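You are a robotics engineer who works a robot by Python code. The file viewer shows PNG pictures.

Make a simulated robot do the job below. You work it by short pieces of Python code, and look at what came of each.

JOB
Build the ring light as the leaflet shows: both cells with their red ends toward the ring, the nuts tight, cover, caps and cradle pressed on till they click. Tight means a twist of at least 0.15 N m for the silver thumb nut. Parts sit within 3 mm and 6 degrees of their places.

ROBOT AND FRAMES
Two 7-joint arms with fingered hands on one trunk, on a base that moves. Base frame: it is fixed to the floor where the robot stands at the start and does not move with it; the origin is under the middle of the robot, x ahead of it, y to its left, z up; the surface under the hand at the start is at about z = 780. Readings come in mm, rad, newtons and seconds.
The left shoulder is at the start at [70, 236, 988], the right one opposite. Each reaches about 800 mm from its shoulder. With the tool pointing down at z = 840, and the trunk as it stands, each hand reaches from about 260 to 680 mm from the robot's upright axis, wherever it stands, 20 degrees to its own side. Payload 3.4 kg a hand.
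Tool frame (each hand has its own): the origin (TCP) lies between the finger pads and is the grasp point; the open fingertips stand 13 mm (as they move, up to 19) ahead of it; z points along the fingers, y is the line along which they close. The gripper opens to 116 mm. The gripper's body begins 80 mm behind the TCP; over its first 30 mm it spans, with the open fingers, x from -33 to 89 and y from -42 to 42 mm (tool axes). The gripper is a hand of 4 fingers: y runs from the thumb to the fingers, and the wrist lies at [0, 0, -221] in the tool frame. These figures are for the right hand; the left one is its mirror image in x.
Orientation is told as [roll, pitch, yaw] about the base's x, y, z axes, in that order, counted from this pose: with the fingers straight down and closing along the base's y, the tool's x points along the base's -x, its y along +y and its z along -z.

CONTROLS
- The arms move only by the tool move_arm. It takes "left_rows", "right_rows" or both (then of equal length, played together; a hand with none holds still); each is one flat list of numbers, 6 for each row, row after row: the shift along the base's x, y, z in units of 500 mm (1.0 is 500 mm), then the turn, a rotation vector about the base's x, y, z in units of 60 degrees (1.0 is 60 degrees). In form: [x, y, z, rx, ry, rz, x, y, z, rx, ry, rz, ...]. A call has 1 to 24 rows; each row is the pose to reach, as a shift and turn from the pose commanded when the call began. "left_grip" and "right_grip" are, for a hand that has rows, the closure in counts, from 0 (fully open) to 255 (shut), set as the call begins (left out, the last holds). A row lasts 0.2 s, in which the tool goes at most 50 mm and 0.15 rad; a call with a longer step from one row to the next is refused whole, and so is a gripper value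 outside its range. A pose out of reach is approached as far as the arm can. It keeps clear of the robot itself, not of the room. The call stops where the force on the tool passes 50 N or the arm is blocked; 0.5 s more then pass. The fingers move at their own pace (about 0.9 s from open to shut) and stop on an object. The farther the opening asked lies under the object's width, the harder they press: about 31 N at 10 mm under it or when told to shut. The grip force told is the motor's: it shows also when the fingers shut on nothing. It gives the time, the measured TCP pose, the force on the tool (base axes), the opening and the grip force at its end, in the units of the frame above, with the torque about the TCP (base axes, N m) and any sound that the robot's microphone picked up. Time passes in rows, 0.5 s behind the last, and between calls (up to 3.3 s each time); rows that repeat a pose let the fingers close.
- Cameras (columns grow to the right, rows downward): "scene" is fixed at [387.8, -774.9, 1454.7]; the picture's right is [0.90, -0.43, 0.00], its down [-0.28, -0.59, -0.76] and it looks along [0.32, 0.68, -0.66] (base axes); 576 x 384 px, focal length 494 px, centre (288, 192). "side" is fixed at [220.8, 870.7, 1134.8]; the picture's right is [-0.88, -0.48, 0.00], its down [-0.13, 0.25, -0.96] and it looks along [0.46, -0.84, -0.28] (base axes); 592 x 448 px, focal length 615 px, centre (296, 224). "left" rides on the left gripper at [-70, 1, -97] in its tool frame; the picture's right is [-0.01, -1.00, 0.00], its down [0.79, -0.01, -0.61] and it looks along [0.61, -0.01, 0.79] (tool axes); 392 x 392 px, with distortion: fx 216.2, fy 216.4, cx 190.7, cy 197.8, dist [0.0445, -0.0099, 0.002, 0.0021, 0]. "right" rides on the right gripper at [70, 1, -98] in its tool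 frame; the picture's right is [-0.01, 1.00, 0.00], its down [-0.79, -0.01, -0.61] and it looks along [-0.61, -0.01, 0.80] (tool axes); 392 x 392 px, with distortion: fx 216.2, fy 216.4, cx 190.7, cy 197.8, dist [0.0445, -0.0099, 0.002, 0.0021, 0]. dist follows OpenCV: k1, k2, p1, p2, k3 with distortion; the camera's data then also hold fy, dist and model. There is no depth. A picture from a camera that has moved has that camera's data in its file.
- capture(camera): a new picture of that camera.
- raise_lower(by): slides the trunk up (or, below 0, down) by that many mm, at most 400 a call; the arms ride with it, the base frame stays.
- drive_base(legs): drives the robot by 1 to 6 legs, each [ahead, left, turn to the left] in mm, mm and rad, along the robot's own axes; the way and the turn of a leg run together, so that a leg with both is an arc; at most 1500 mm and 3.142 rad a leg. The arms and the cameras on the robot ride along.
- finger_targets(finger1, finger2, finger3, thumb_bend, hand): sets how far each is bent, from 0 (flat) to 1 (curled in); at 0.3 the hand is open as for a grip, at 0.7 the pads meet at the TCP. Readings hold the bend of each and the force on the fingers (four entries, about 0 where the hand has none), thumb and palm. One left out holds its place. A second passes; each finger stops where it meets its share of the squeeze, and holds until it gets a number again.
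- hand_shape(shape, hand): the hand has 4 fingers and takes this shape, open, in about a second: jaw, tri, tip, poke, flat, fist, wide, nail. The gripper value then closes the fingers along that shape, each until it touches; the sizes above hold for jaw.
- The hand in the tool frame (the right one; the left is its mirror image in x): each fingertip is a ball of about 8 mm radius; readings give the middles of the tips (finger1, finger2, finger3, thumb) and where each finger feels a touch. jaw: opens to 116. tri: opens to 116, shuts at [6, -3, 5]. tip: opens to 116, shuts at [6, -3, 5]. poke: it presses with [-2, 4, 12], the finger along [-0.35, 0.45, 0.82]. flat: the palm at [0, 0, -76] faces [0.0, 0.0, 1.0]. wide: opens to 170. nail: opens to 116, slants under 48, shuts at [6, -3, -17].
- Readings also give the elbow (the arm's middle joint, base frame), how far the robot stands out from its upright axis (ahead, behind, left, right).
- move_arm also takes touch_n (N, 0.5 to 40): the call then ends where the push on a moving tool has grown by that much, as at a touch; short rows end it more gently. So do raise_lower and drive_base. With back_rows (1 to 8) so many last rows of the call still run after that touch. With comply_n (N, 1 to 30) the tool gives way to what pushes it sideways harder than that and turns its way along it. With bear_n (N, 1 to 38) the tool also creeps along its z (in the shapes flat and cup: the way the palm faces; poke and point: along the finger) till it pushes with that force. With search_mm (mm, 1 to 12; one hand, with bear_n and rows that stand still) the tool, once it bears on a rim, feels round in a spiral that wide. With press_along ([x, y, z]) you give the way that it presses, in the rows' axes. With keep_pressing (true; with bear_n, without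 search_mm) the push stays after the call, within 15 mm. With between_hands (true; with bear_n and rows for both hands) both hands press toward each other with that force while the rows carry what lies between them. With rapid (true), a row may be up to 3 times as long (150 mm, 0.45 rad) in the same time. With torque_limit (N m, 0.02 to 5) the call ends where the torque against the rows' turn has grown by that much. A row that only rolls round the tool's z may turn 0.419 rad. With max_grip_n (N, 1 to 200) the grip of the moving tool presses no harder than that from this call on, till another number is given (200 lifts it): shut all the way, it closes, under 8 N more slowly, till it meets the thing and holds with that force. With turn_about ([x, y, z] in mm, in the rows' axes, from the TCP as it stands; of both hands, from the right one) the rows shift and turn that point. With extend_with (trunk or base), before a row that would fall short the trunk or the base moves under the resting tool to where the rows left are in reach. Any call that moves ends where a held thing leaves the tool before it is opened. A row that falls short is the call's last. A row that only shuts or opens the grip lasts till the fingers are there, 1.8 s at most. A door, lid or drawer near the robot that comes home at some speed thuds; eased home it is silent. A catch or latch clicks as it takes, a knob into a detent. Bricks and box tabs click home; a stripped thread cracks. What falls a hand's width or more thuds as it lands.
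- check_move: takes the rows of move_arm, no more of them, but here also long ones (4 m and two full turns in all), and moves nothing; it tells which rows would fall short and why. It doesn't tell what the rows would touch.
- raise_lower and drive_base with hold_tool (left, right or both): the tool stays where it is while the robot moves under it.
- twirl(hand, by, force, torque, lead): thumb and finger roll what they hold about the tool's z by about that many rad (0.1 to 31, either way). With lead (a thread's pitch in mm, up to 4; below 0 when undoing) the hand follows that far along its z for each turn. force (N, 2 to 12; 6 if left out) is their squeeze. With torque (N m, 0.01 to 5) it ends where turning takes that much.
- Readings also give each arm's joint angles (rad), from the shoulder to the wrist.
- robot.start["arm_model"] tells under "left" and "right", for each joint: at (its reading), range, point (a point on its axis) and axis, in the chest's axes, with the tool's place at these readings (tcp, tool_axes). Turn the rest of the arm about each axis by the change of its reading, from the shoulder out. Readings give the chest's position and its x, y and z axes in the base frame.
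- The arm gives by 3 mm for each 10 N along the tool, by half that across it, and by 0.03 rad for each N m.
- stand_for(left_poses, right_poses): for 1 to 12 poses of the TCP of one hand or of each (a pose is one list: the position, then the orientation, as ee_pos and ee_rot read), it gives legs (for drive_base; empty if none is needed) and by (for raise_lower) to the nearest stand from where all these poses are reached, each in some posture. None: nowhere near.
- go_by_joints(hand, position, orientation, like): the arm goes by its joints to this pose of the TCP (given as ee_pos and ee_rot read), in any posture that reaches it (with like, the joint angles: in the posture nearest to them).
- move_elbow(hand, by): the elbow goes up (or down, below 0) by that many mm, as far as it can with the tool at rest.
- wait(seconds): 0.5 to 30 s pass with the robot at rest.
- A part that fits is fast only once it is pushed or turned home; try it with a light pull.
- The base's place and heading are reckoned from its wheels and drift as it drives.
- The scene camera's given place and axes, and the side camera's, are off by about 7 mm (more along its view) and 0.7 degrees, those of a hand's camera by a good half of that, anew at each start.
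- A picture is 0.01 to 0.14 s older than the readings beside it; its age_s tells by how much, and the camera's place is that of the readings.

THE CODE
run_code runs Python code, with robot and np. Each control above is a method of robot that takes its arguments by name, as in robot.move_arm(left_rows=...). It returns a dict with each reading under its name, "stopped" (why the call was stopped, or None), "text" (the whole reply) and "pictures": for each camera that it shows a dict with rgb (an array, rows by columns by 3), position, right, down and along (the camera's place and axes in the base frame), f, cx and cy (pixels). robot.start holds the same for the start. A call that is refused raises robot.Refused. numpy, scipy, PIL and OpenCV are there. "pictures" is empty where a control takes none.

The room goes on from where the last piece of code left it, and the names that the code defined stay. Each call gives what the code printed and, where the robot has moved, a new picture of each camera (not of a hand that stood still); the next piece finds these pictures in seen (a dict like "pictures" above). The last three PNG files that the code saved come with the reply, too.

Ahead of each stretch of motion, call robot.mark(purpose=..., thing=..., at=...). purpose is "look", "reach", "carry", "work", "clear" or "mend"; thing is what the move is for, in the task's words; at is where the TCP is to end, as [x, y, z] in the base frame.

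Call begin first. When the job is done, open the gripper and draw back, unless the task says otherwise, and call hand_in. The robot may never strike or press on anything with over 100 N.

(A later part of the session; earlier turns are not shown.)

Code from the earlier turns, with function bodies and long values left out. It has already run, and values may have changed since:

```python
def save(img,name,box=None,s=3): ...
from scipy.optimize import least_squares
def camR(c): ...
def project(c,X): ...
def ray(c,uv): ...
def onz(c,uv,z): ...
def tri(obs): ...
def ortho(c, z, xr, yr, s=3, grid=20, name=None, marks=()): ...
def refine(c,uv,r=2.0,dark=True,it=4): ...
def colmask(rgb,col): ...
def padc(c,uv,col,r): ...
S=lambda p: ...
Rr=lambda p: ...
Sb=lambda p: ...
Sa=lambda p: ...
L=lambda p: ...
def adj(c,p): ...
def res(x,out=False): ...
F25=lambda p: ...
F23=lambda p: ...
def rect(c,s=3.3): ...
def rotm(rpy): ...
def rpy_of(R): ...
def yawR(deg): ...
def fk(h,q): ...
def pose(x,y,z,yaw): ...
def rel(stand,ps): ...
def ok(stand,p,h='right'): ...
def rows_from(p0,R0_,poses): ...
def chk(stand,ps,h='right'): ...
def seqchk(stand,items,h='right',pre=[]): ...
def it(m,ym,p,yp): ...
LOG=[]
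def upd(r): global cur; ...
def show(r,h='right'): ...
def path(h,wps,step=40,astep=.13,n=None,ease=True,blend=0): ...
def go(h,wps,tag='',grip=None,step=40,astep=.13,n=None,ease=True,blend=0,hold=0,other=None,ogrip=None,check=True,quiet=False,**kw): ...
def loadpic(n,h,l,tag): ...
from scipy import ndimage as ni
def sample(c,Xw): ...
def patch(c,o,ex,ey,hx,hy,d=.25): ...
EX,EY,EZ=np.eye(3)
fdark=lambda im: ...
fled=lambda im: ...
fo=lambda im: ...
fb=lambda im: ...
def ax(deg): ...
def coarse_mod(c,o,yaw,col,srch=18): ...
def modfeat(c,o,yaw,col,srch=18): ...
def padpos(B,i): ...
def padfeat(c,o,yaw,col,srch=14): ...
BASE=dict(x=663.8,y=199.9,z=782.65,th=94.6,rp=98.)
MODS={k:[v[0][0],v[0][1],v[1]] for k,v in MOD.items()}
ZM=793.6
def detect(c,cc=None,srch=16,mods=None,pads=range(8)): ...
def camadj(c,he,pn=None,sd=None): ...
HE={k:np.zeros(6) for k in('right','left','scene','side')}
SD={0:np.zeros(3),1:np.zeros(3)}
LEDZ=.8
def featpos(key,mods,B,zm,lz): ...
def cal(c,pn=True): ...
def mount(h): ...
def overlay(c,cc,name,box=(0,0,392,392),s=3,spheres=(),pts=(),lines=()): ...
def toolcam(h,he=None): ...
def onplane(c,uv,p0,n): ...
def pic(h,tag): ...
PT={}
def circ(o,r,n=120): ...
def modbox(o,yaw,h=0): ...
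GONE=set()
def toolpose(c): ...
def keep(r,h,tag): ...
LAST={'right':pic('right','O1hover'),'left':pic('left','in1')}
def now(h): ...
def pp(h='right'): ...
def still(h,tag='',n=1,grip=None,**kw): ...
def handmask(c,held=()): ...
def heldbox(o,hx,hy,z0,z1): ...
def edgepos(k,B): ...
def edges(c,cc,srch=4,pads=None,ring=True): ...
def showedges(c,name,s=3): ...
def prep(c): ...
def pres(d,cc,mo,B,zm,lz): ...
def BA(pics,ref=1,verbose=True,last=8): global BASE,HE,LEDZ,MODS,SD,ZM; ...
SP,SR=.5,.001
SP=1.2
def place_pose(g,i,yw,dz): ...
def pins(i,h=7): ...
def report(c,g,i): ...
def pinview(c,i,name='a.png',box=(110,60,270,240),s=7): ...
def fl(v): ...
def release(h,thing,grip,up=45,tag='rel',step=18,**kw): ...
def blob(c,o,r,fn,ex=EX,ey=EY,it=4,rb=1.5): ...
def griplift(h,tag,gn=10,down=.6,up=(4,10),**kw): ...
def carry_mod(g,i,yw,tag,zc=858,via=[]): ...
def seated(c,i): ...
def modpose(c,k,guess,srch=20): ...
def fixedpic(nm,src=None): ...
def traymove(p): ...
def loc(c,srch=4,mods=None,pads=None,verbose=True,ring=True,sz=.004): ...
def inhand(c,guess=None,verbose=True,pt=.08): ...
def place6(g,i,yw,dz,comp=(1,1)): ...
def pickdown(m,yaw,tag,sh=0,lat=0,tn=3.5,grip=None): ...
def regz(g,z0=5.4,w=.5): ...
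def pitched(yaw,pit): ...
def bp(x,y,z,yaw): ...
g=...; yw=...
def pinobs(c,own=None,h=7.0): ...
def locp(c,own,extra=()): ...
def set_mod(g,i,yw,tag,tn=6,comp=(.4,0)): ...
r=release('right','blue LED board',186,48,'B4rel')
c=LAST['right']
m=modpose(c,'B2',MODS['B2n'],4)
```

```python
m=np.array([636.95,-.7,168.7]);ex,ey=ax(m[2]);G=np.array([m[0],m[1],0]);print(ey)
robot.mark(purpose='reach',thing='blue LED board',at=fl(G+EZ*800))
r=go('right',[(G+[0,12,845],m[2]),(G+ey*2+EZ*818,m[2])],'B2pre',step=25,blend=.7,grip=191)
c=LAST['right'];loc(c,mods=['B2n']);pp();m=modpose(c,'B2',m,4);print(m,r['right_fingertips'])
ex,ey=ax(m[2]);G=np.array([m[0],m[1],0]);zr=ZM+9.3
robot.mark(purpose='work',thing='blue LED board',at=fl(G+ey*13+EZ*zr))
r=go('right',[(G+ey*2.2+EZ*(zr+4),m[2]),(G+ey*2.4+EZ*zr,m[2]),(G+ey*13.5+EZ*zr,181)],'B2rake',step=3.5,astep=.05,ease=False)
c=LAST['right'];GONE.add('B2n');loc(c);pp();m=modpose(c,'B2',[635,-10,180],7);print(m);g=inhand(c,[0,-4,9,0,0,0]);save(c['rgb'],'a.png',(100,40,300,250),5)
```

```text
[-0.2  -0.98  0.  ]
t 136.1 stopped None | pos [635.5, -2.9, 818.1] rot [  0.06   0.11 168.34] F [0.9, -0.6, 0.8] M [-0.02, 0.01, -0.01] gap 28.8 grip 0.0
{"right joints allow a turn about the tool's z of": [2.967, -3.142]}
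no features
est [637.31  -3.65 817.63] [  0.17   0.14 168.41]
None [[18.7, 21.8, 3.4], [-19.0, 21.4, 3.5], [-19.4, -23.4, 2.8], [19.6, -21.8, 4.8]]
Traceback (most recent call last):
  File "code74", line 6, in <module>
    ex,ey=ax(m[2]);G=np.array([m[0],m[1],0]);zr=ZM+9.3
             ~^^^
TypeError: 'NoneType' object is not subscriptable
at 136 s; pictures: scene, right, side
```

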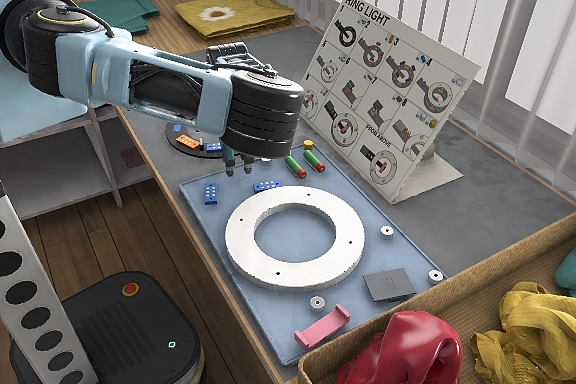

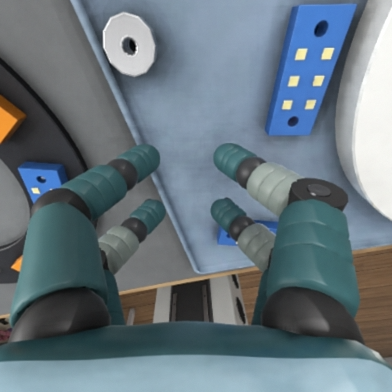

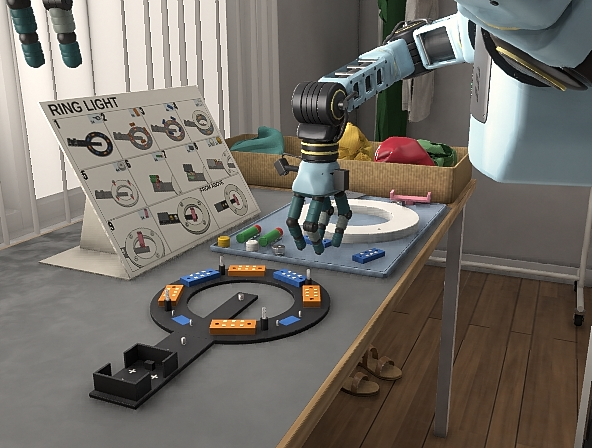

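```python
print(LOG[-2]['text'].split('right_ee_pos')[1]);print('-----');print(LOG[-1]['text'].split('right_ee_pos')[1])
sc=fixedpic('scene');sd=fixedpic('side');c=LAST['right']
print('B1',modpose(sc,'B1',MODS['B1n']),MODS['B1n'])
ortho(cal(sc),ZM,(500,900),(-470,60),2.6,20,'a.png');ortho(cal(c),ZM,(560,760),(-130,50),6,10,'b.png');
save(sd['rgb'],'c.png',(140,200,420,350),5)
```

```text
: [627.2, 101.7, 847.6]
right_ee_rot: [0.02, 0.001, 2.828]
right_contact_force: [-1.1, -0.2, 1.1]
right_moment: [0.02, 0.0, 0.02]
right_finger_gap: 32.8
right_gripper_force: 0.0
right_shape: tip
right_bend: [0.59, 0.59, 0.59, 0.59]
right_finger forces: [0.0, 0.1, 0.0, 0.0, 0.0, 0.0]
right_fingertips: [[19.8, 23.0, 4.2], [-19.7, 23.6, 5.1], [-18.3, -24.3, 3.2], [18.6, -24.3, 4.4]]
right_joint angles: [1.41, 0.707, -1.693, 2.121, -1.791, 1.461, 0.435]
right_elbow: [635.3, -194.5, 1115.9]
right joints allow a turn about the tool's z of: [2.618, -3.316]
trunk travel left (down, up): [-661.0, 279.0]
robot x, y, heading: [250.3, 104.3, 0.256]
stands out: [593.0, 263.0, 502.0, 454.0]
chest position: [255.2, 109.0, 1155.2]
chest axes: [[0.9673, 0.2537, -0.0028], [-0.2537, 0.9673, -0.0006], [0.0025, 0.0012, 1.0]]
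-----
: [635.5, -2.9, 818.1]
right_ee_rot: [0.001, 0.002, 2.938]
right_contact_force: [0.9, -0.6, 0.8]
right_moment: [-0.02, 0.01, -0.01]
right_finger_gap: 28.8
right_gripper_force: 0.0
right_shape: tip
right_bend: [0.6, 0.61, 0.6, 0.6]
right_finger forces: [0.0, 0.0, 0.0, 0.1, 0.0, 0.0]
right_fingertips: [[18.7, 21.8, 3.4], [-19.0, 21.4, 3.5], [-19.4, -23.4, 2.8], [19.6, -21.8, 4.8]]
right_joint angles: [1.353, 1.114, -1.759, 2.278, -1.904, 1.347, 0.101]
right_elbow: [576.8, -289.3, 1116.7]
right joints allow a turn about the tool's z of: [2.967, -3.142]
trunk travel left (down, up): [-661.0, 279.0]
robot x, y, heading: [250.3, 104.3, 0.256]
stands out: [593.0, 263.0, 501.0, 533.0]
chest position: [255.1, 108.5, 1155.2]
chest axes: [[0.9673, 0.2537, -0.0025], [-0.2537, 0.9673, -0.0002], [0.0024, 0.0008, 1.0]]
B1 [564.67 -42.36  71.76] [564.91 -42.73  71.43]
at 136 s; pictures: a.png, b.png, c.png
```

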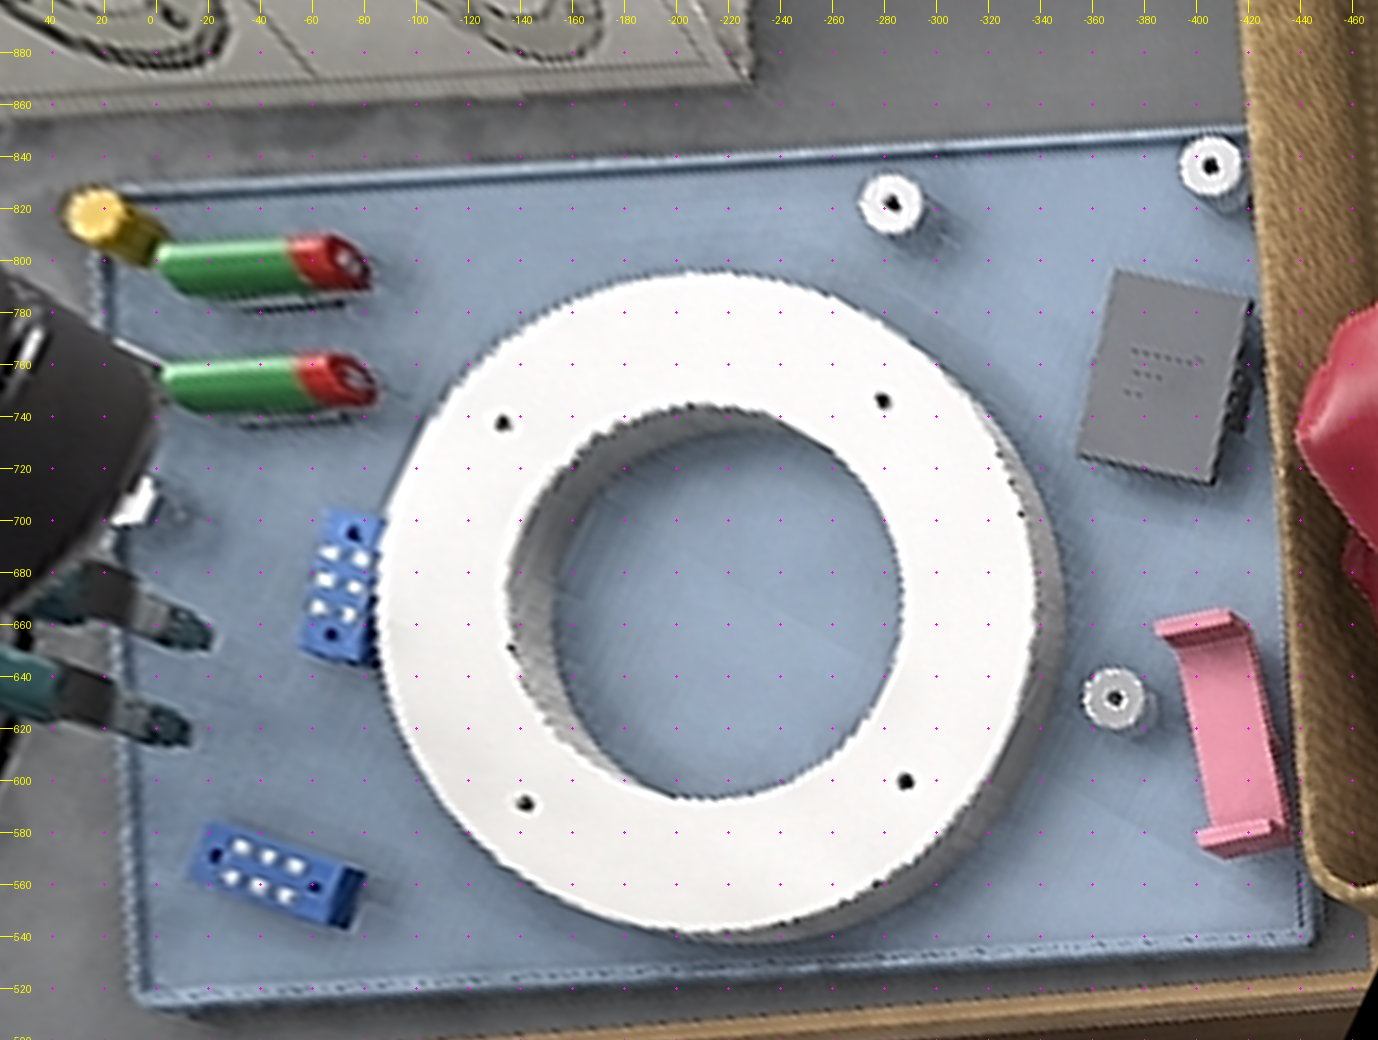

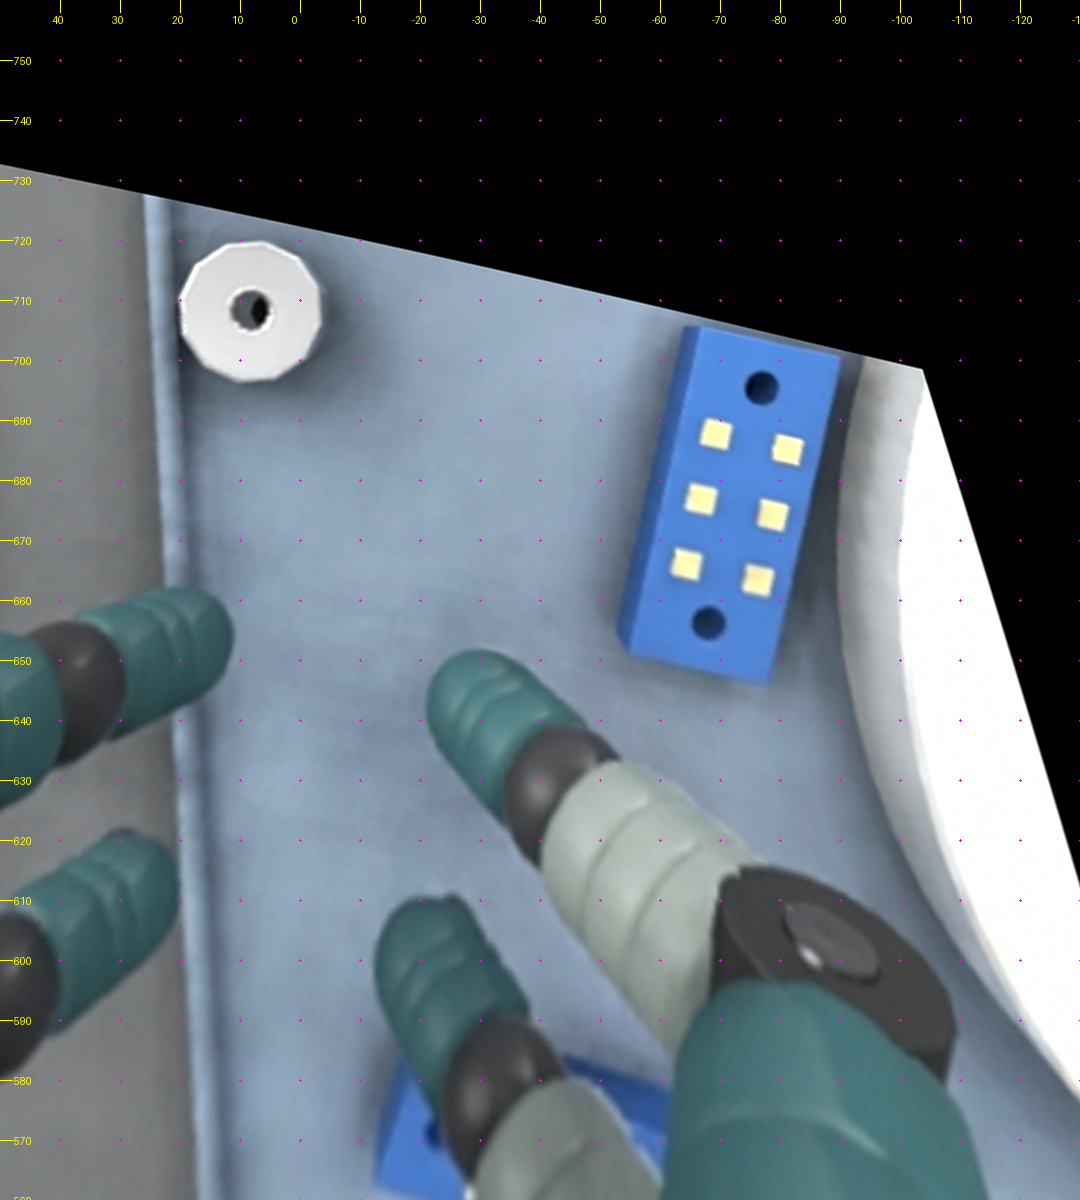

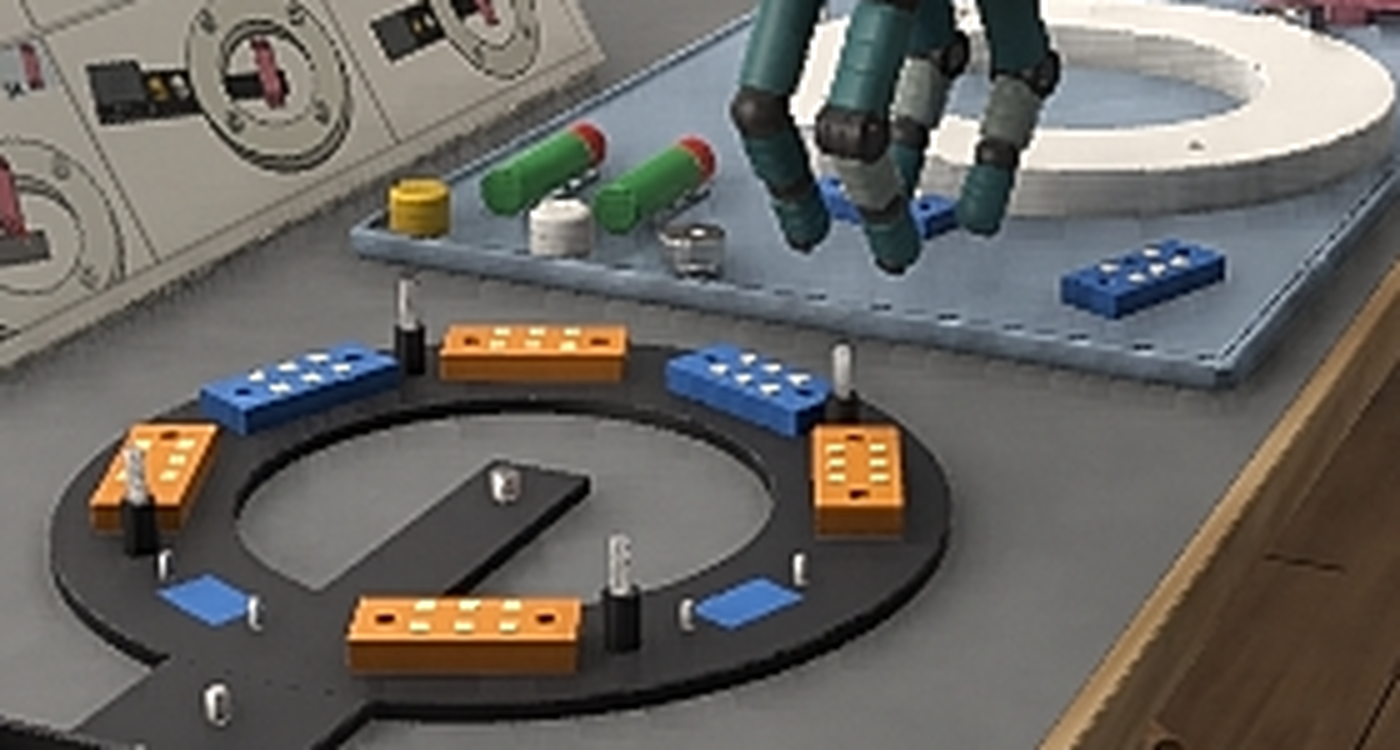

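```python
c=LAST['right'];GONE.add('B2n');loc(c,mods=[]);m=modpose(c,'B2',[676,-72.5,167],6);print(m)
def ringholes(c,z,guess):
    out=[]
    for q in guess:
        b=blob(c,np.r_[q[:2],z],6,fdark,rb=2);out.append(b[0])
    return np.array(out)
ZD=ZM+9.3
H=ringholes(cal(sc),ZD,[PT['R%d'%i] for i in(1,2,3,4)]);DC=H.mean(0);print(H,DC)
ex,ey=ax(m[2]);G=np.array([m[0],m[1],0]);print(ey)
for a in(-19,19):
    s=np.arange(0,60,.1);p=G+ex*a+ey*s[:,None];print(a,s[np.argmax(np.linalg.norm((p-DC)[:,:2],axis=1)<125)])
robot.mark(purpose='mend',thing='blue LED board',at=fl(G+EZ*800))
p,R=now('right')
r=go('right',[(p+[5,-8,8],None),(G-ey*8+ex*3+EZ*826,m[2])],'B2pre2',step=22,blend=.6)
c=LAST['right'];loc(c,mods=['B1n']);pp();m=modpose(c,'B2',m,6);print(m)
ortho(cal(c),ZM,(600,760),(-130,0),6,10,'b.png');
```

```text
no features
[675.75 -72.48 167.33]
[[ 587.8  -151.29  804.64]
 [ 731.87 -142.9   804.64]
 [ 740.53 -286.91  804.64]
 [ 596.26 -295.34  804.64]] [ 664.11 -219.11  804.64]
[-0.22 -0.98  0.  ]
-19 20.700000000000003
19 27.200000000000003
t 137.9 stopped None | pos [672.8, -63.8, 826.0] rot [  0.06  -0.06 167.42] F [0.0, 0.5, -0.4] M [-0.01, 0.04, -0.01] gap 28.8 grip 0.0
{"right joints allow a turn about the tool's z of": [3.142, -2.793]}
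B2pre2 ['B1n'] [] 0 chi 0.92 [-1.16 -2.29 -0.23 -0.    0.    0.01]
est [675.45 -65.   825.34] [  0.02   0.02 167.51]
[675.74 -72.51 167.33]
at 138 s; pictures: scene, right, side, b.png
```

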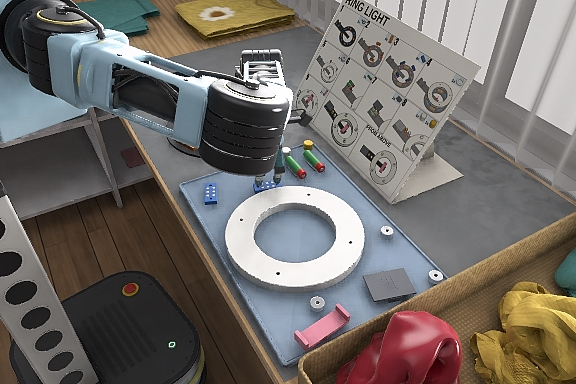

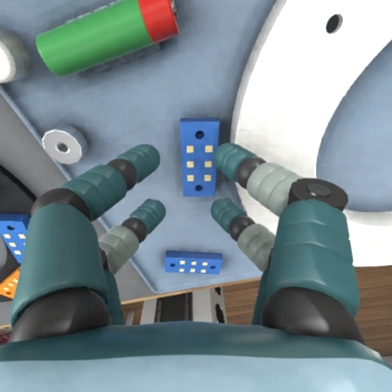

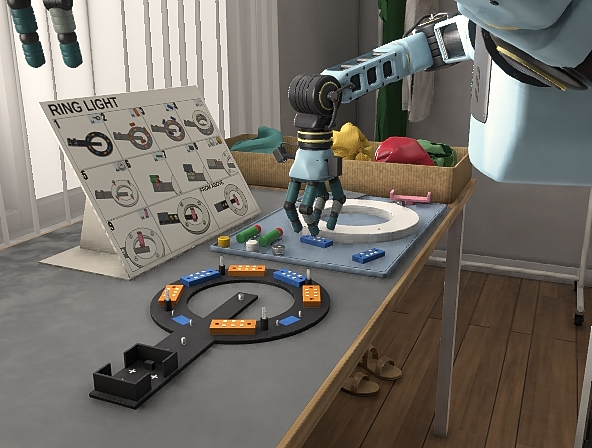

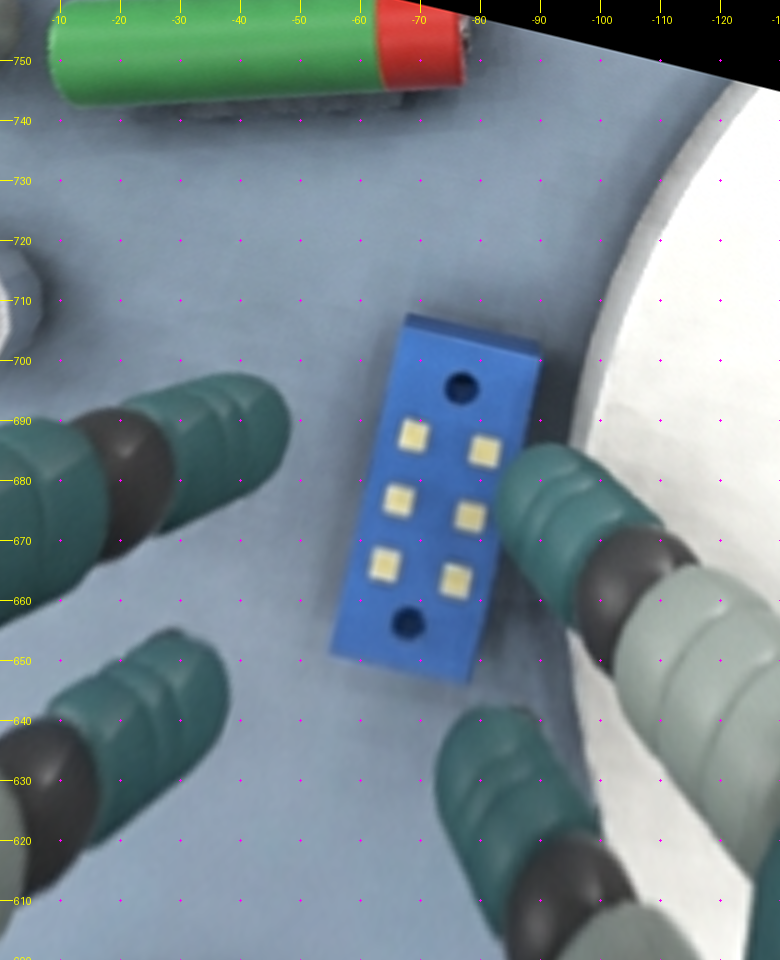

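```python
ex,ey=ax(m[2]);G=np.array([m[0],m[1],0])+ex*3;zr=ZM+14.2
r=go('right',[(G-ey*12.5+EZ*(zr+7),m[2]),(G-ey*12.5+EZ*zr,m[2]),(G+ey*5.5+EZ*zr,m[2]),(G-ey*.8+EZ*zr,m[2])],'B2sweep',step=4.5,ease=False)
c=LAST['right'];loc(c,mods=['B1n']);pp();m2=modpose(c,'B2',m,6);print(m2)
sc=fixedpic('scene');H=ringholes(cal(sc),ZD,H+[-3.6,-16.5,0]);DC=H.mean(0);print(H,DC,modpose(sc,'B1',MODS['B1n']))
ex,ey=ax(m2[2]);G=np.array([m2[0],m2[1],0])
for a in(-16,22):
    s=np.arange(0,60,.1);p=G+ex*a+ey*s[:,None];print(a,s[np.argmax(np.linalg.norm((p-DC)[:,:2],axis=1)<125)])
```

```text
t 140.4 stopped None | pos [671.1, -67.8, 810.7] rot [  0.06  -0.06 166.9 ] F [0.7, -0.2, 0.0] M [0.01, 0.02, 0.01] gap 28.7 grip 0.0
{"right joints allow a turn about the tool's z of": [3.142, -2.793]}
B2sweep ['B1n'] [] 0 chi 0.65 [-0.74 -1.08  0.23  0.01 -0.    0.02]
est [672.48 -70.38 809.43] [  0.02  -0.01 166.93]
[675.7  -72.6  167.16]
Traceback (most recent call last):
  File "code77", line 5, in <module>
    sc=fixedpic('scene');H=ringholes(cal(sc),ZD,H+[-3.6,-16.5,0]);DC=H.mean(0);print(H,DC,modpose(sc,'B1',MODS['B1n']))
                           ~~~~~~~~~^^^^^^^^^^^^^^^^^^^^^^^^^^^^^
  File "code76", line 6, in ringholes
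    b=blob(c,np.r_[q[:2],z],6,fdark,rb=2);out.append(b[0])
                                                     ~^^^
TypeError: 'NoneType' object is not subscriptable
at 140 s; pictures: scene, right, side
```

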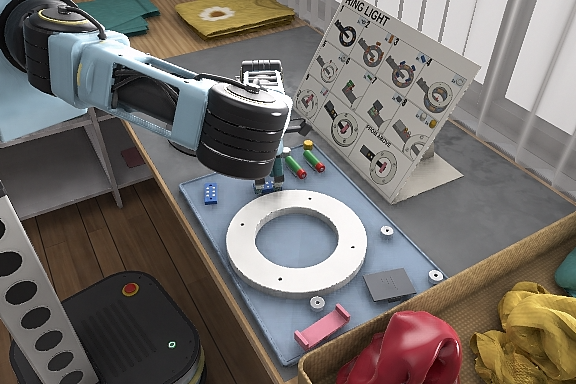

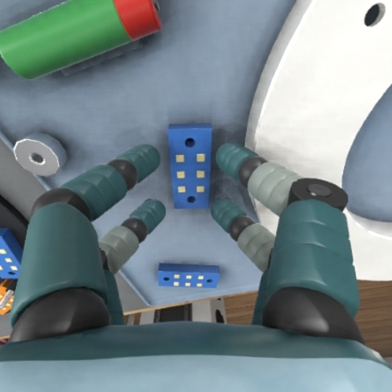

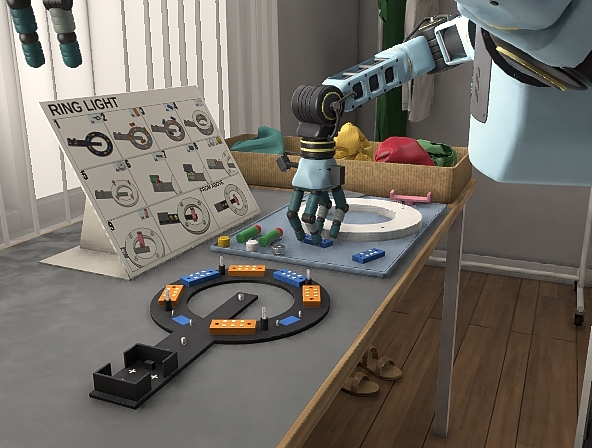

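```python
def findhole(c,q,z,R=9):
    im,v,A,B=patch(c,np.r_[q[:2],z],EX,EY,R,R,.25);g=ni.gaussian_filter(im.max(2),5);j,i=np.unravel_index(g.argmin(),g.shape)
    o=np.array([q[0]+A[j,i],q[1]+B[j,i],z])
    for _ in range(4):
        im,v,A,B=patch(c,o,EX,EY,6,6,.2);g=im.mean(2);D=np.hypot(A,B);bg=np.median(g[D>5]);lo=np.percentile(g[D<2.5],70);w=np.clip(((bg-g)/(bg-lo)-.3)/.4,0,1)*(D<5.5)
        o=o+[(w*A).sum()/w.sum(),(w*B).sum()/w.sum(),0]
    return o
H=np.array([findhole(cal(sc),q+[-3.6,-16.5,0],ZD) for q in H]);DC=H.mean(0);print(H,DC,modpose(sc,'B1',MODS['B1n']))
ex,ey=ax(m2[2]);G=np.array([m2[0],m2[1],0])
for a in(-16,22):
    s=np.arange(0,60,.1);p=G+ex*a+ey*s[:,None];print(a,s[np.argmax(np.linalg.norm((p-DC)[:,:2],axis=1)<125)])
```

```text
[[ 584.9  -163.58  804.64]
 [ 728.72 -154.33  804.64]
 [ 738.34 -298.33  804.64]
 [ 594.41 -307.67  804.64]] [ 661.59 -230.98  804.64] [564.68 -42.24  71.61]
-16 32.7
22 40.400000000000006
at 140 s; pictures: none, as the robot has not moved
```

```python
m=m2;ex,ey=ax(m[2]);G=np.array([m[0],m[1],0])+ex*3;Rt=yawR(m[2]);p,R=now('right')
robot.mark(purpose='reach',thing='blue LED board',at=fl(G+EZ*800))
ps=[(G+ey*l+EZ*z,Rt) for l,z in((-1,807),(-1,805.6),(2,805.6),(3.2,805.6),(3.2,805.6),(-.6,805.4),(-.6,803),(-.6,801),(-.6,799),(-.6,797))]
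r=upd(robot.move_arm(right_rows=rows_from(p,R,ps),touch_n=3.5));keep(r,'right','B2down');show(r);print(r['right_fingertips'],r.get('right_touch'))
g=inhand(LAST['right'],[3,0,5,0,0,0])
```

```text
t 143.1 stopped stopped in row 10 (right hand): the force on the tool changed by as much as was asked; the commanded pose now lies on the row's line, as far along as the tool got | pos [671.5, -70.2, 802.4] rot [  0.    -0.06 167.3 ] F [1.0, 0.4, 0.8] M [-0.01, 0.01, -0.02] gap 28.8 grip 0.0
[[18.4, 22.7, 4.9], [-19.0, 21.4, 3.5], [-19.4, -23.4, 2.8], [19.6, -21.8, 4.8]] [[19.4, 23.6, 13.6], None, None, [18.6, -24.1, 13.7]]
inhand [2.59 0.29 5.23] [-0.35 -0.21  0.22] n 8 rms 0.08 score 0.89
at 143 s; pictures: scene, right, side
```

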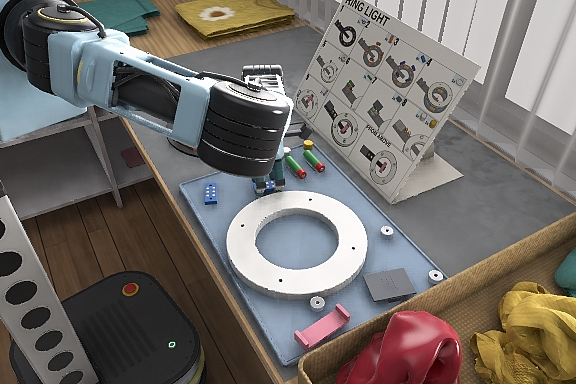

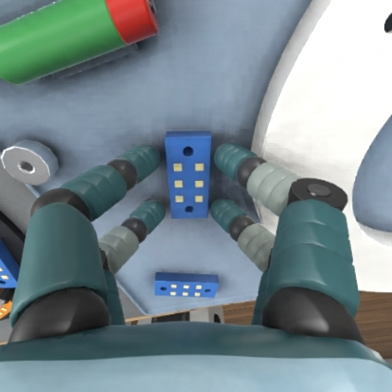

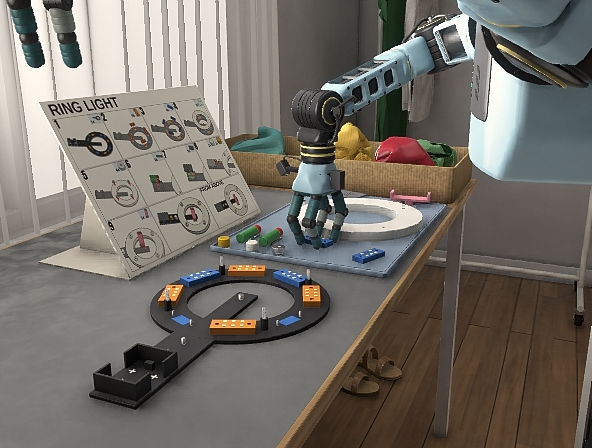

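```python
robot.mark(purpose='carry',thing='blue LED board',at=fl(padpos(BASE,7)[0]+EZ*13))
r=griplift('right','B2lift',down=.9);g=inhand(LAST['right'],g)
if abs(np.degrees(g[3]))<5 and r['right_finger_gap']>19:
    yw=padpos(BASE,7)[1]-360;print(yw)
    g=carry_mod(g,7,yw,'B2low');c=LAST['right'];locp(c,7);report(c,g,7)
```

```text
t 144.6 stopped None | pos [671.1, -69.5, 812.5] rot [ -0.06  -0.06 167.3 ] F [-0.1, -0.5, 0.3] M [0.02, 0.01, 0.01] gap 20.7 grip 9.8
[[18.9, 18.2, 3.2], [-18.7, 16.7, 3.0], [-19.0, -18.6, 4.1], [19.5, -17.1, 3.6]] [[18.6, 13.5, 5.7], [-18.4, 11.9, 5.3], [-18.5, -12.7, 3.9], [19.2, -10.2, 3.4]]
inhand [ 2.54 -0.07  5.31] [ 1.29 -0.42  1.09] n 8 rms 0.10 score 0.86
161.84925772836334
t 148.8 stopped None | pos [692.3, 286.1, 808.2] rot [  0.11  -0.4  162.83] F [-0.5, -0.5, -0.5] M [0.01, -0.03, 0.05] gap 20.7 grip 9.6
{'right_touch': [[18.7, 11.6, 5.2], [-18.1, 12.1, 6.3], [-18.8, -11.5, 4.6], [18.4, -11.2, 3.4]], "right joints allow a turn about the tool's z of": [2.793, -3.142]}
inhand [ 2.81 -0.07  5.81] [ 3.17 -0.23  0.98] n 8 rms 0.12 score 0.87
B2low [] ['i', 'o'] 21 chi 1.65 [ 0.67 -0.87  1.55 -0.01 -0.01  0.07]
est [693.45 285.48 809.4 ] [  0.06  -0.29 163.1 ]
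board vs pad: along -2.61 inward 0.26 bottom above plate 11.19 yaw 0.28 tilt [-0.54 -3.11]
pin 6 [ 0.6  -0.09]
with pins [ 0.25 -0.56  1.27  0.   -0.01  0.23]
board vs pad: along -2.10 inward 0.28 bottom above plate 10.92 yaw 0.43 tilt [-0.55 -3.11]
at 149 s; pictures: scene, right, side, a.png, b.png
```

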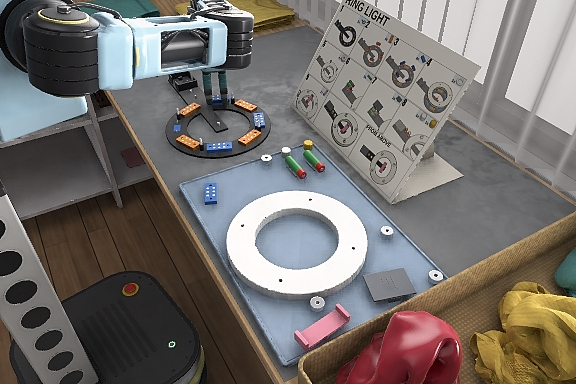

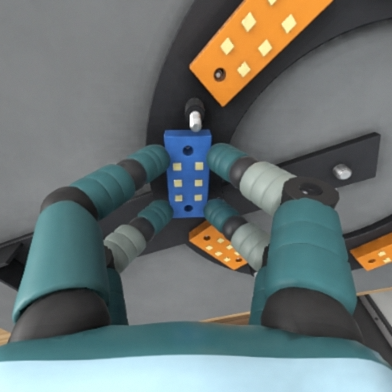

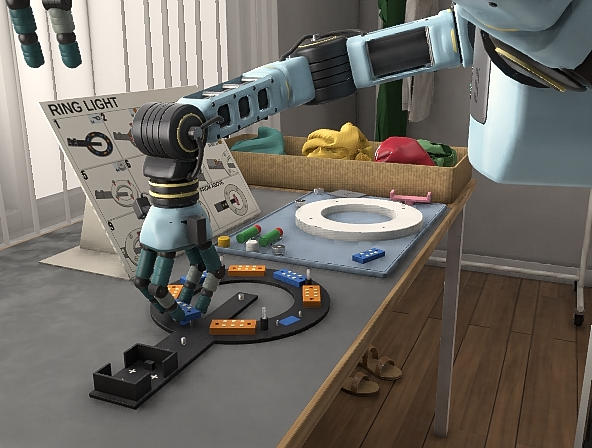

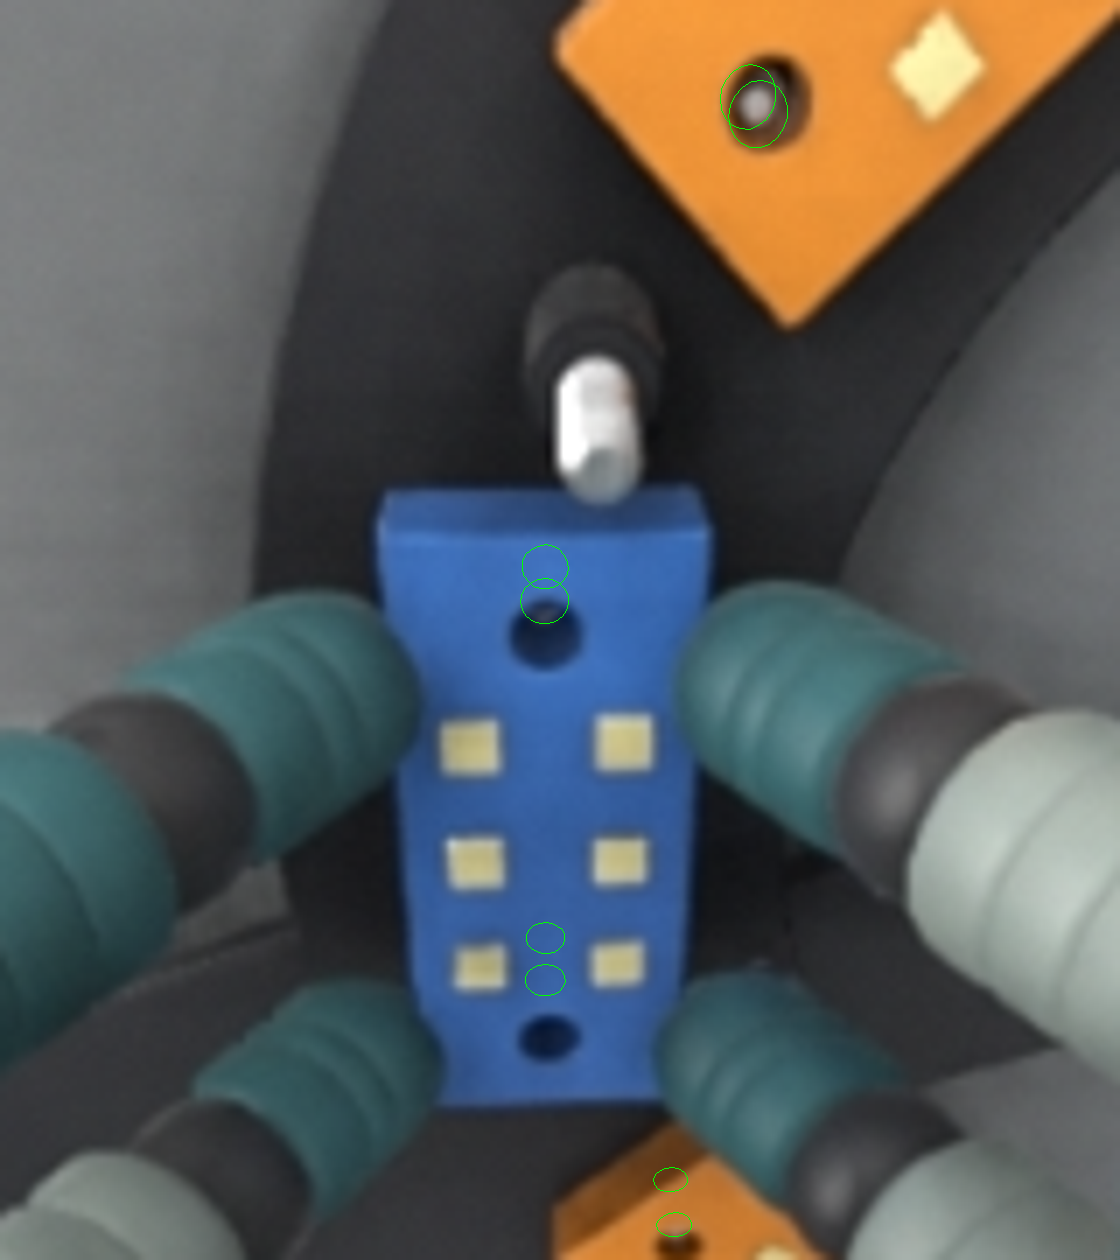

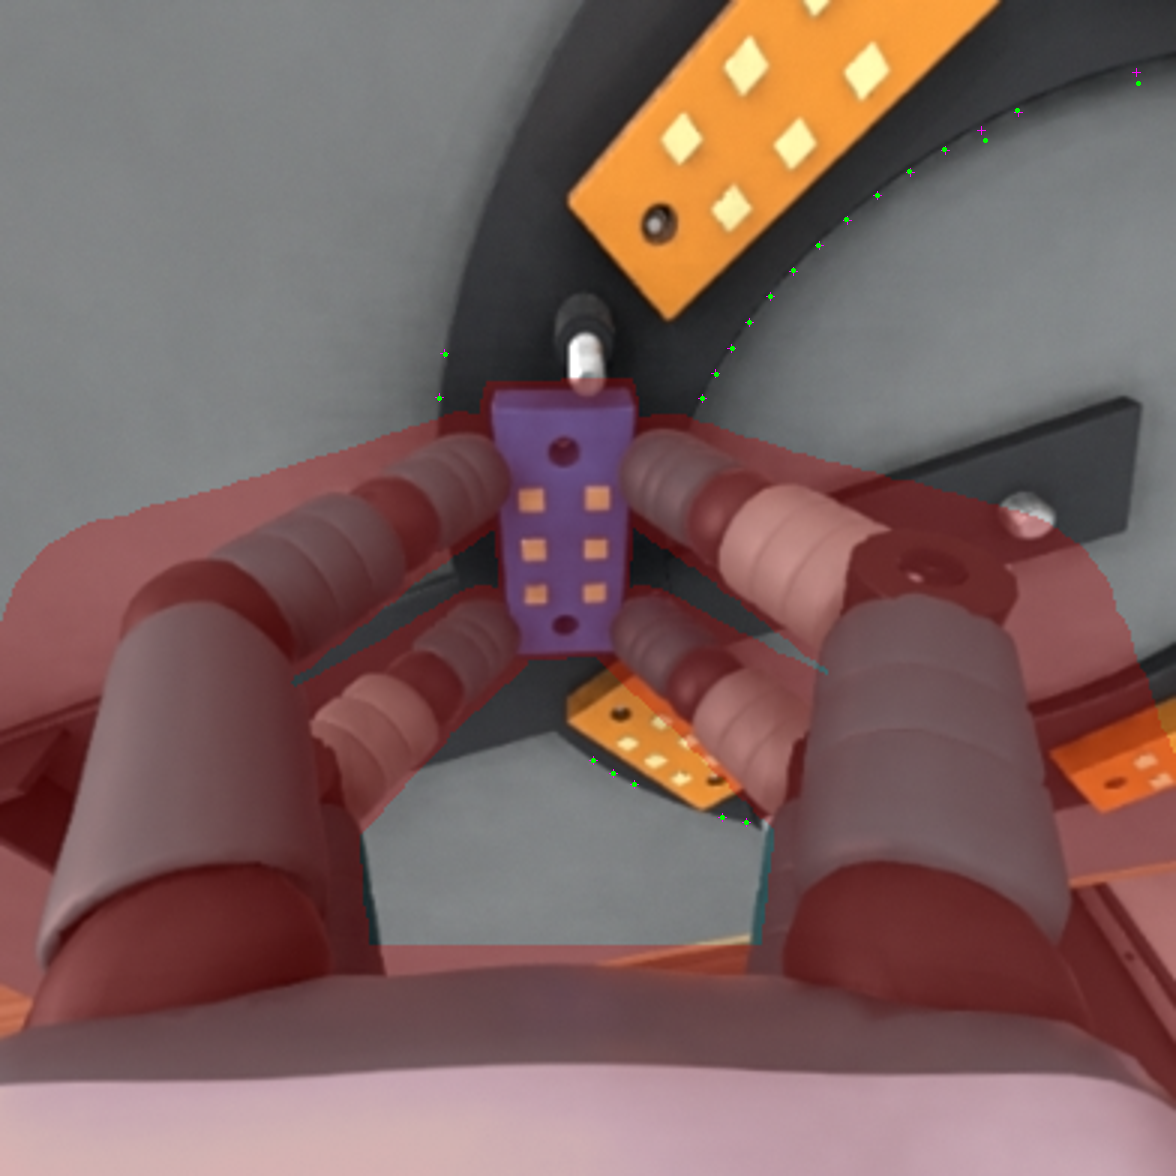

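```python
def set_mod(g,i,yw,tag,tn=6,comp=(.4,0),und=.35):
    tp,tR=place6(g,i,yw,9,comp);tp2,_=place6(g,i,yw,-3,comp)
    d=(tp-now('right')[0])*[1,1,0];n=np.linalg.norm(d);sh=-d/n*min(und,n*.3);tp=tp+sh;tp2=tp2+sh
    r=go('right',[(tp,tR),(tp2,tR)],tag,step=2.2,astep=.02,ease=False,touch_n=tn)
    c=LAST['right'];c['held']=[heldbox(g,29,13,g[2]-1,g[2]+9)];loc(c);locp(c,i);pp();report(c,g,i);pinview(c,i)
set_mod(g,7,yw,'B2set')
```

```text
t 150.9 stopped stopped in row 7 (right hand): the force on the tool changed by as much as was asked; the commanded pose now lies on the row's line, as far along as the tool got | pos [691.1, 287.3, 799.8] rot [  1.26  -0.23 162.55] F [-1.2, 0.8, 2.9] M [0.01, 0.05, 0.05] gap 20.6 grip 9.6
{'right_touch': [[18.2, 12.2, 5.2], [-17.9, 12.5, 5.4], [-19.4, -12.1, 5.8], [19.2, -11.7, 5.0]], "right joints allow a turn about the tool's z of": [2.793, -3.142], 'stopped in row 7 (right hand)': "the force on the tool changed by as much as was asked; the commanded pose now lies on the row's line, as far along as the tool got"}
B2set [] ['i', 'o'] 21 chi 0.21 [ 0.28 -0.26  0.59 -0.   -0.    0.03]
pin 6 [0.21 0.24]
with pins [ 0.22 -0.32  0.55  0.   -0.    0.05]
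est [690.93 286.32 799.52] [  1.29  -0.05 162.67]
board vs pad: along 0.02 inward 0.39 bottom above plate 1.32 yaw -0.16 tilt [-0.28 -1.89]
at 151 s; pictures: scene, right, side, a.png
```

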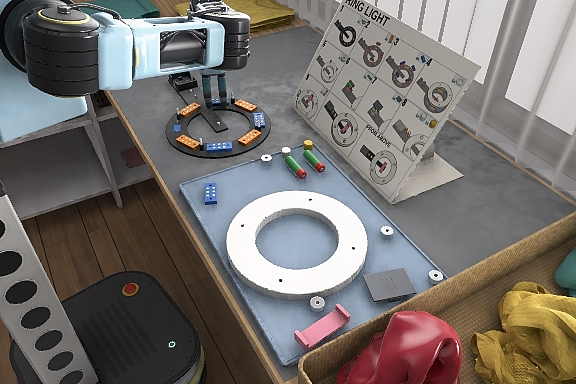

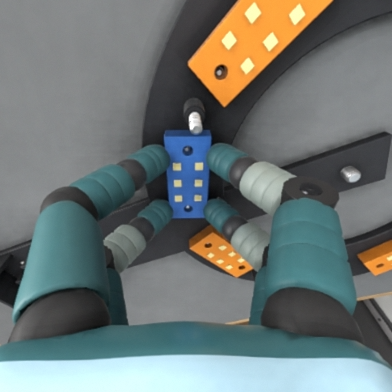

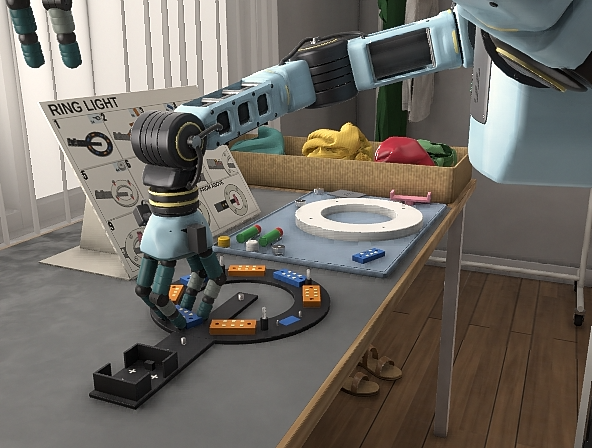

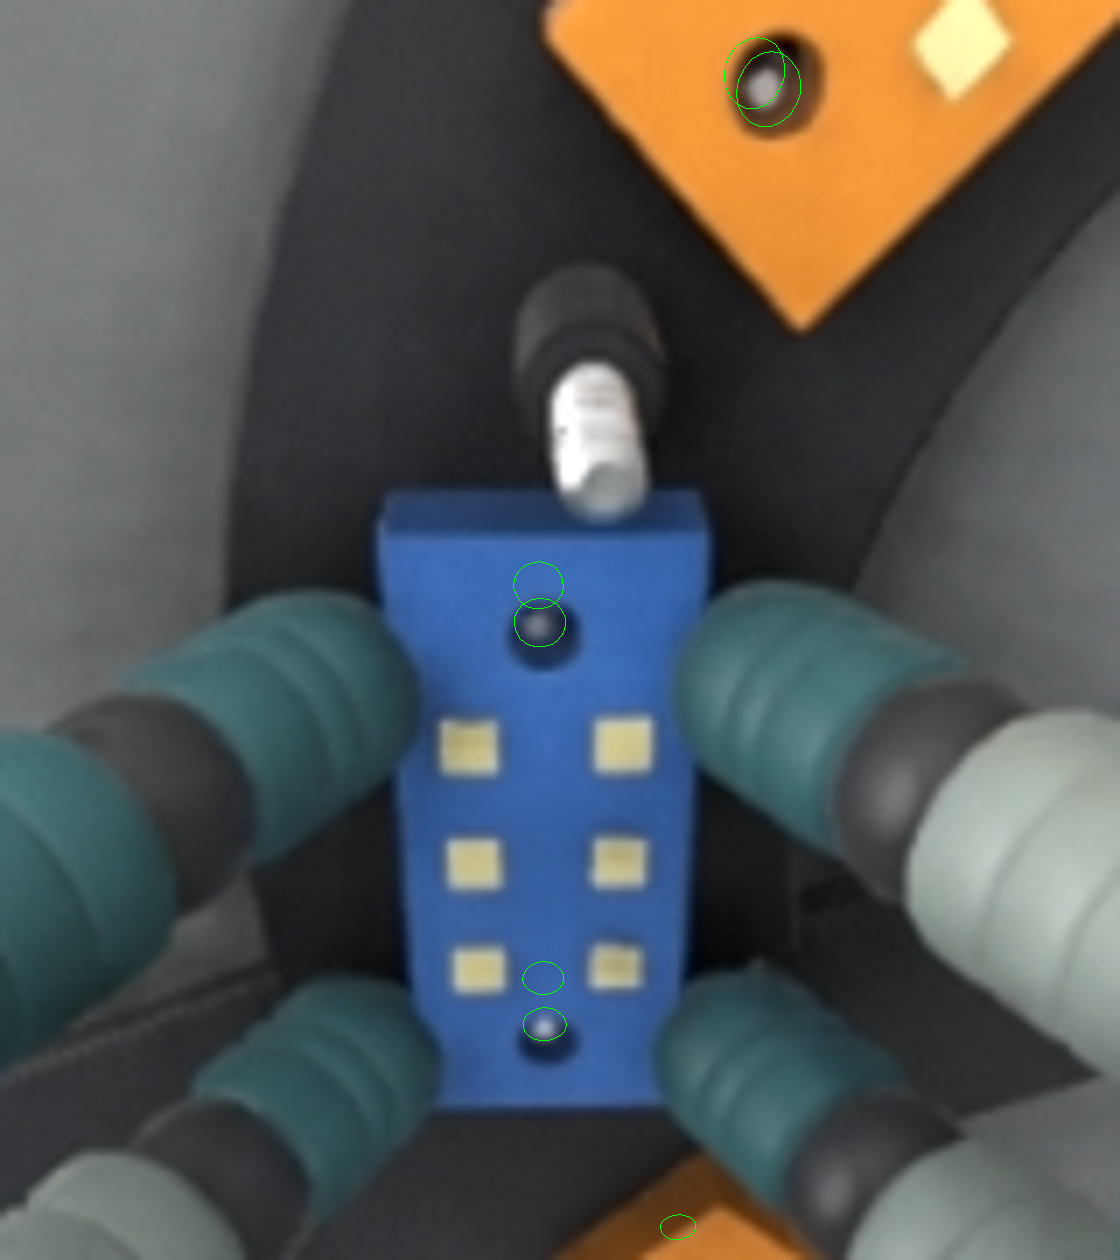

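```python
m=MODS['B1n'];o1=padpos(BASE,1)[0];p,R=now('right')
for up in(70,90,110,130):
    ps=[(np.array([p[0],p[1],p[2]]),R),(np.array([610,60,870.-up]),yawR(95)),(np.array([m[0],m[1],835.-up]),yawR(71.6)),(np.array([m[0],m[1],798.-up]),yawR(71.6)),(np.array([m[0],m[1],830.-up]),yawR(71.6)),(np.array([m[0],60,850.-up]),yawR(71.6)),(np.array([o1[0],o1[1],850.-up]),yawR(71.6)),(np.array([o1[0],o1[1],797.-up]),yawR(71.6)),
        (np.array([761,-242,860.-up]),yawR(84)),(np.array([761,-242,798.-up]),yawR(84)),(np.array([763,182,850.-up]),yawR(84)),(np.array([763,182,797.-up]),yawR(84))]
    print(up,robot.check_move(right_rows=rows_from(p,R,ps))['text'].split('\n')[0][:200])
```

```text
70 every row is in reach
90 every row is in reach
110 every row is in reach
130 every row is in reach
at 151 s; pictures: scene, side
```

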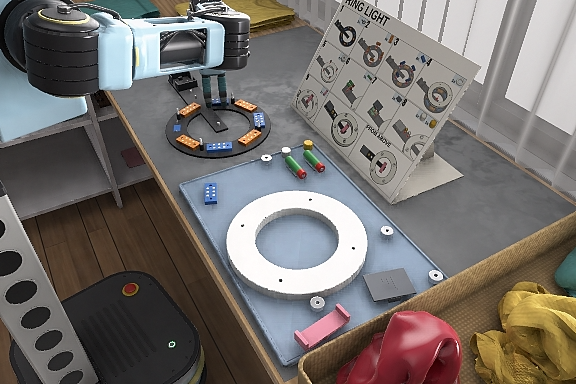

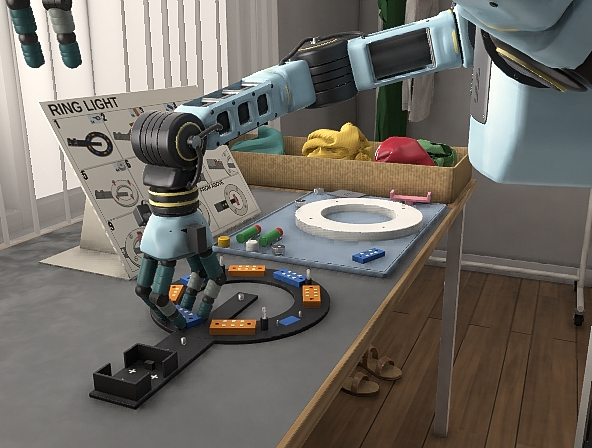

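```python
GONE.add(7)
p,R=now('right');robot.mark(purpose='clear',thing='blue LED board',at=fl(p+EZ*80))
r=upd(robot.move_arm(right_rows=rows_from(p,R,[(p,R),(p+EZ*4,R)]),right_grip=186))
r=upd(robot.raise_lower(by=80));show(r);c=keep(r,'right','B2rel');keep(r,'left','up80');loc(c,mods=[]);locp(c,None);seated(c,7);pp()
m=MODS['B1n'];G=np.array([m[0],m[1],0])
robot.mark(purpose='reach',thing='blue LED board',at=fl(G+EZ*800))
r=go('right',[((600,50,865),90),(G+[0,8,842],m[2]),(G+EZ*824,m[2])],'B1pre',step=40,blend=.8)
c=LAST['right'];loc(c);pp();m=modpose(c,'B1',MODS['B1n'],6);print(m)
```

```text
t 154.2 stopped None | pos [690.2, 287.6, 884.0] rot [  1.26  -0.11 162.55] F [-0.3, 0.2, -0.1] M [-0.04, -0.01, 0.01] gap 30.2 grip 0.0
B2rel [] ['i', 'o'] 24 chi 0.45 [ 0.6  -0.35 -0.11  0.   -0.    0.05]
LED offsets along/in -0.2 0.51 6
est [691.43 285.89 882.96] [  1.27  -0.13 162.55]
t 158.1 stopped None | pos [564.3, -42.7, 824.6] rot [-0.11  0.29 71.39] F [0.2, 0.3, 0.3] M [0.03, 0.05, 0.03] gap 30.2 grip 0.1
{"right joints allow a turn about the tool's z of": [1.047, -5.061]}
B1pre ['B1n'] [] 0 chi 0.62 [ 0.11 -0.13 -0.35 -0.   -0.    0.03]
est [566.68 -43.31 823.12] [-0.11  0.27 71.52]
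[564.92 -42.74  71.18]
at 158 s; pictures: scene, right, left, side
```

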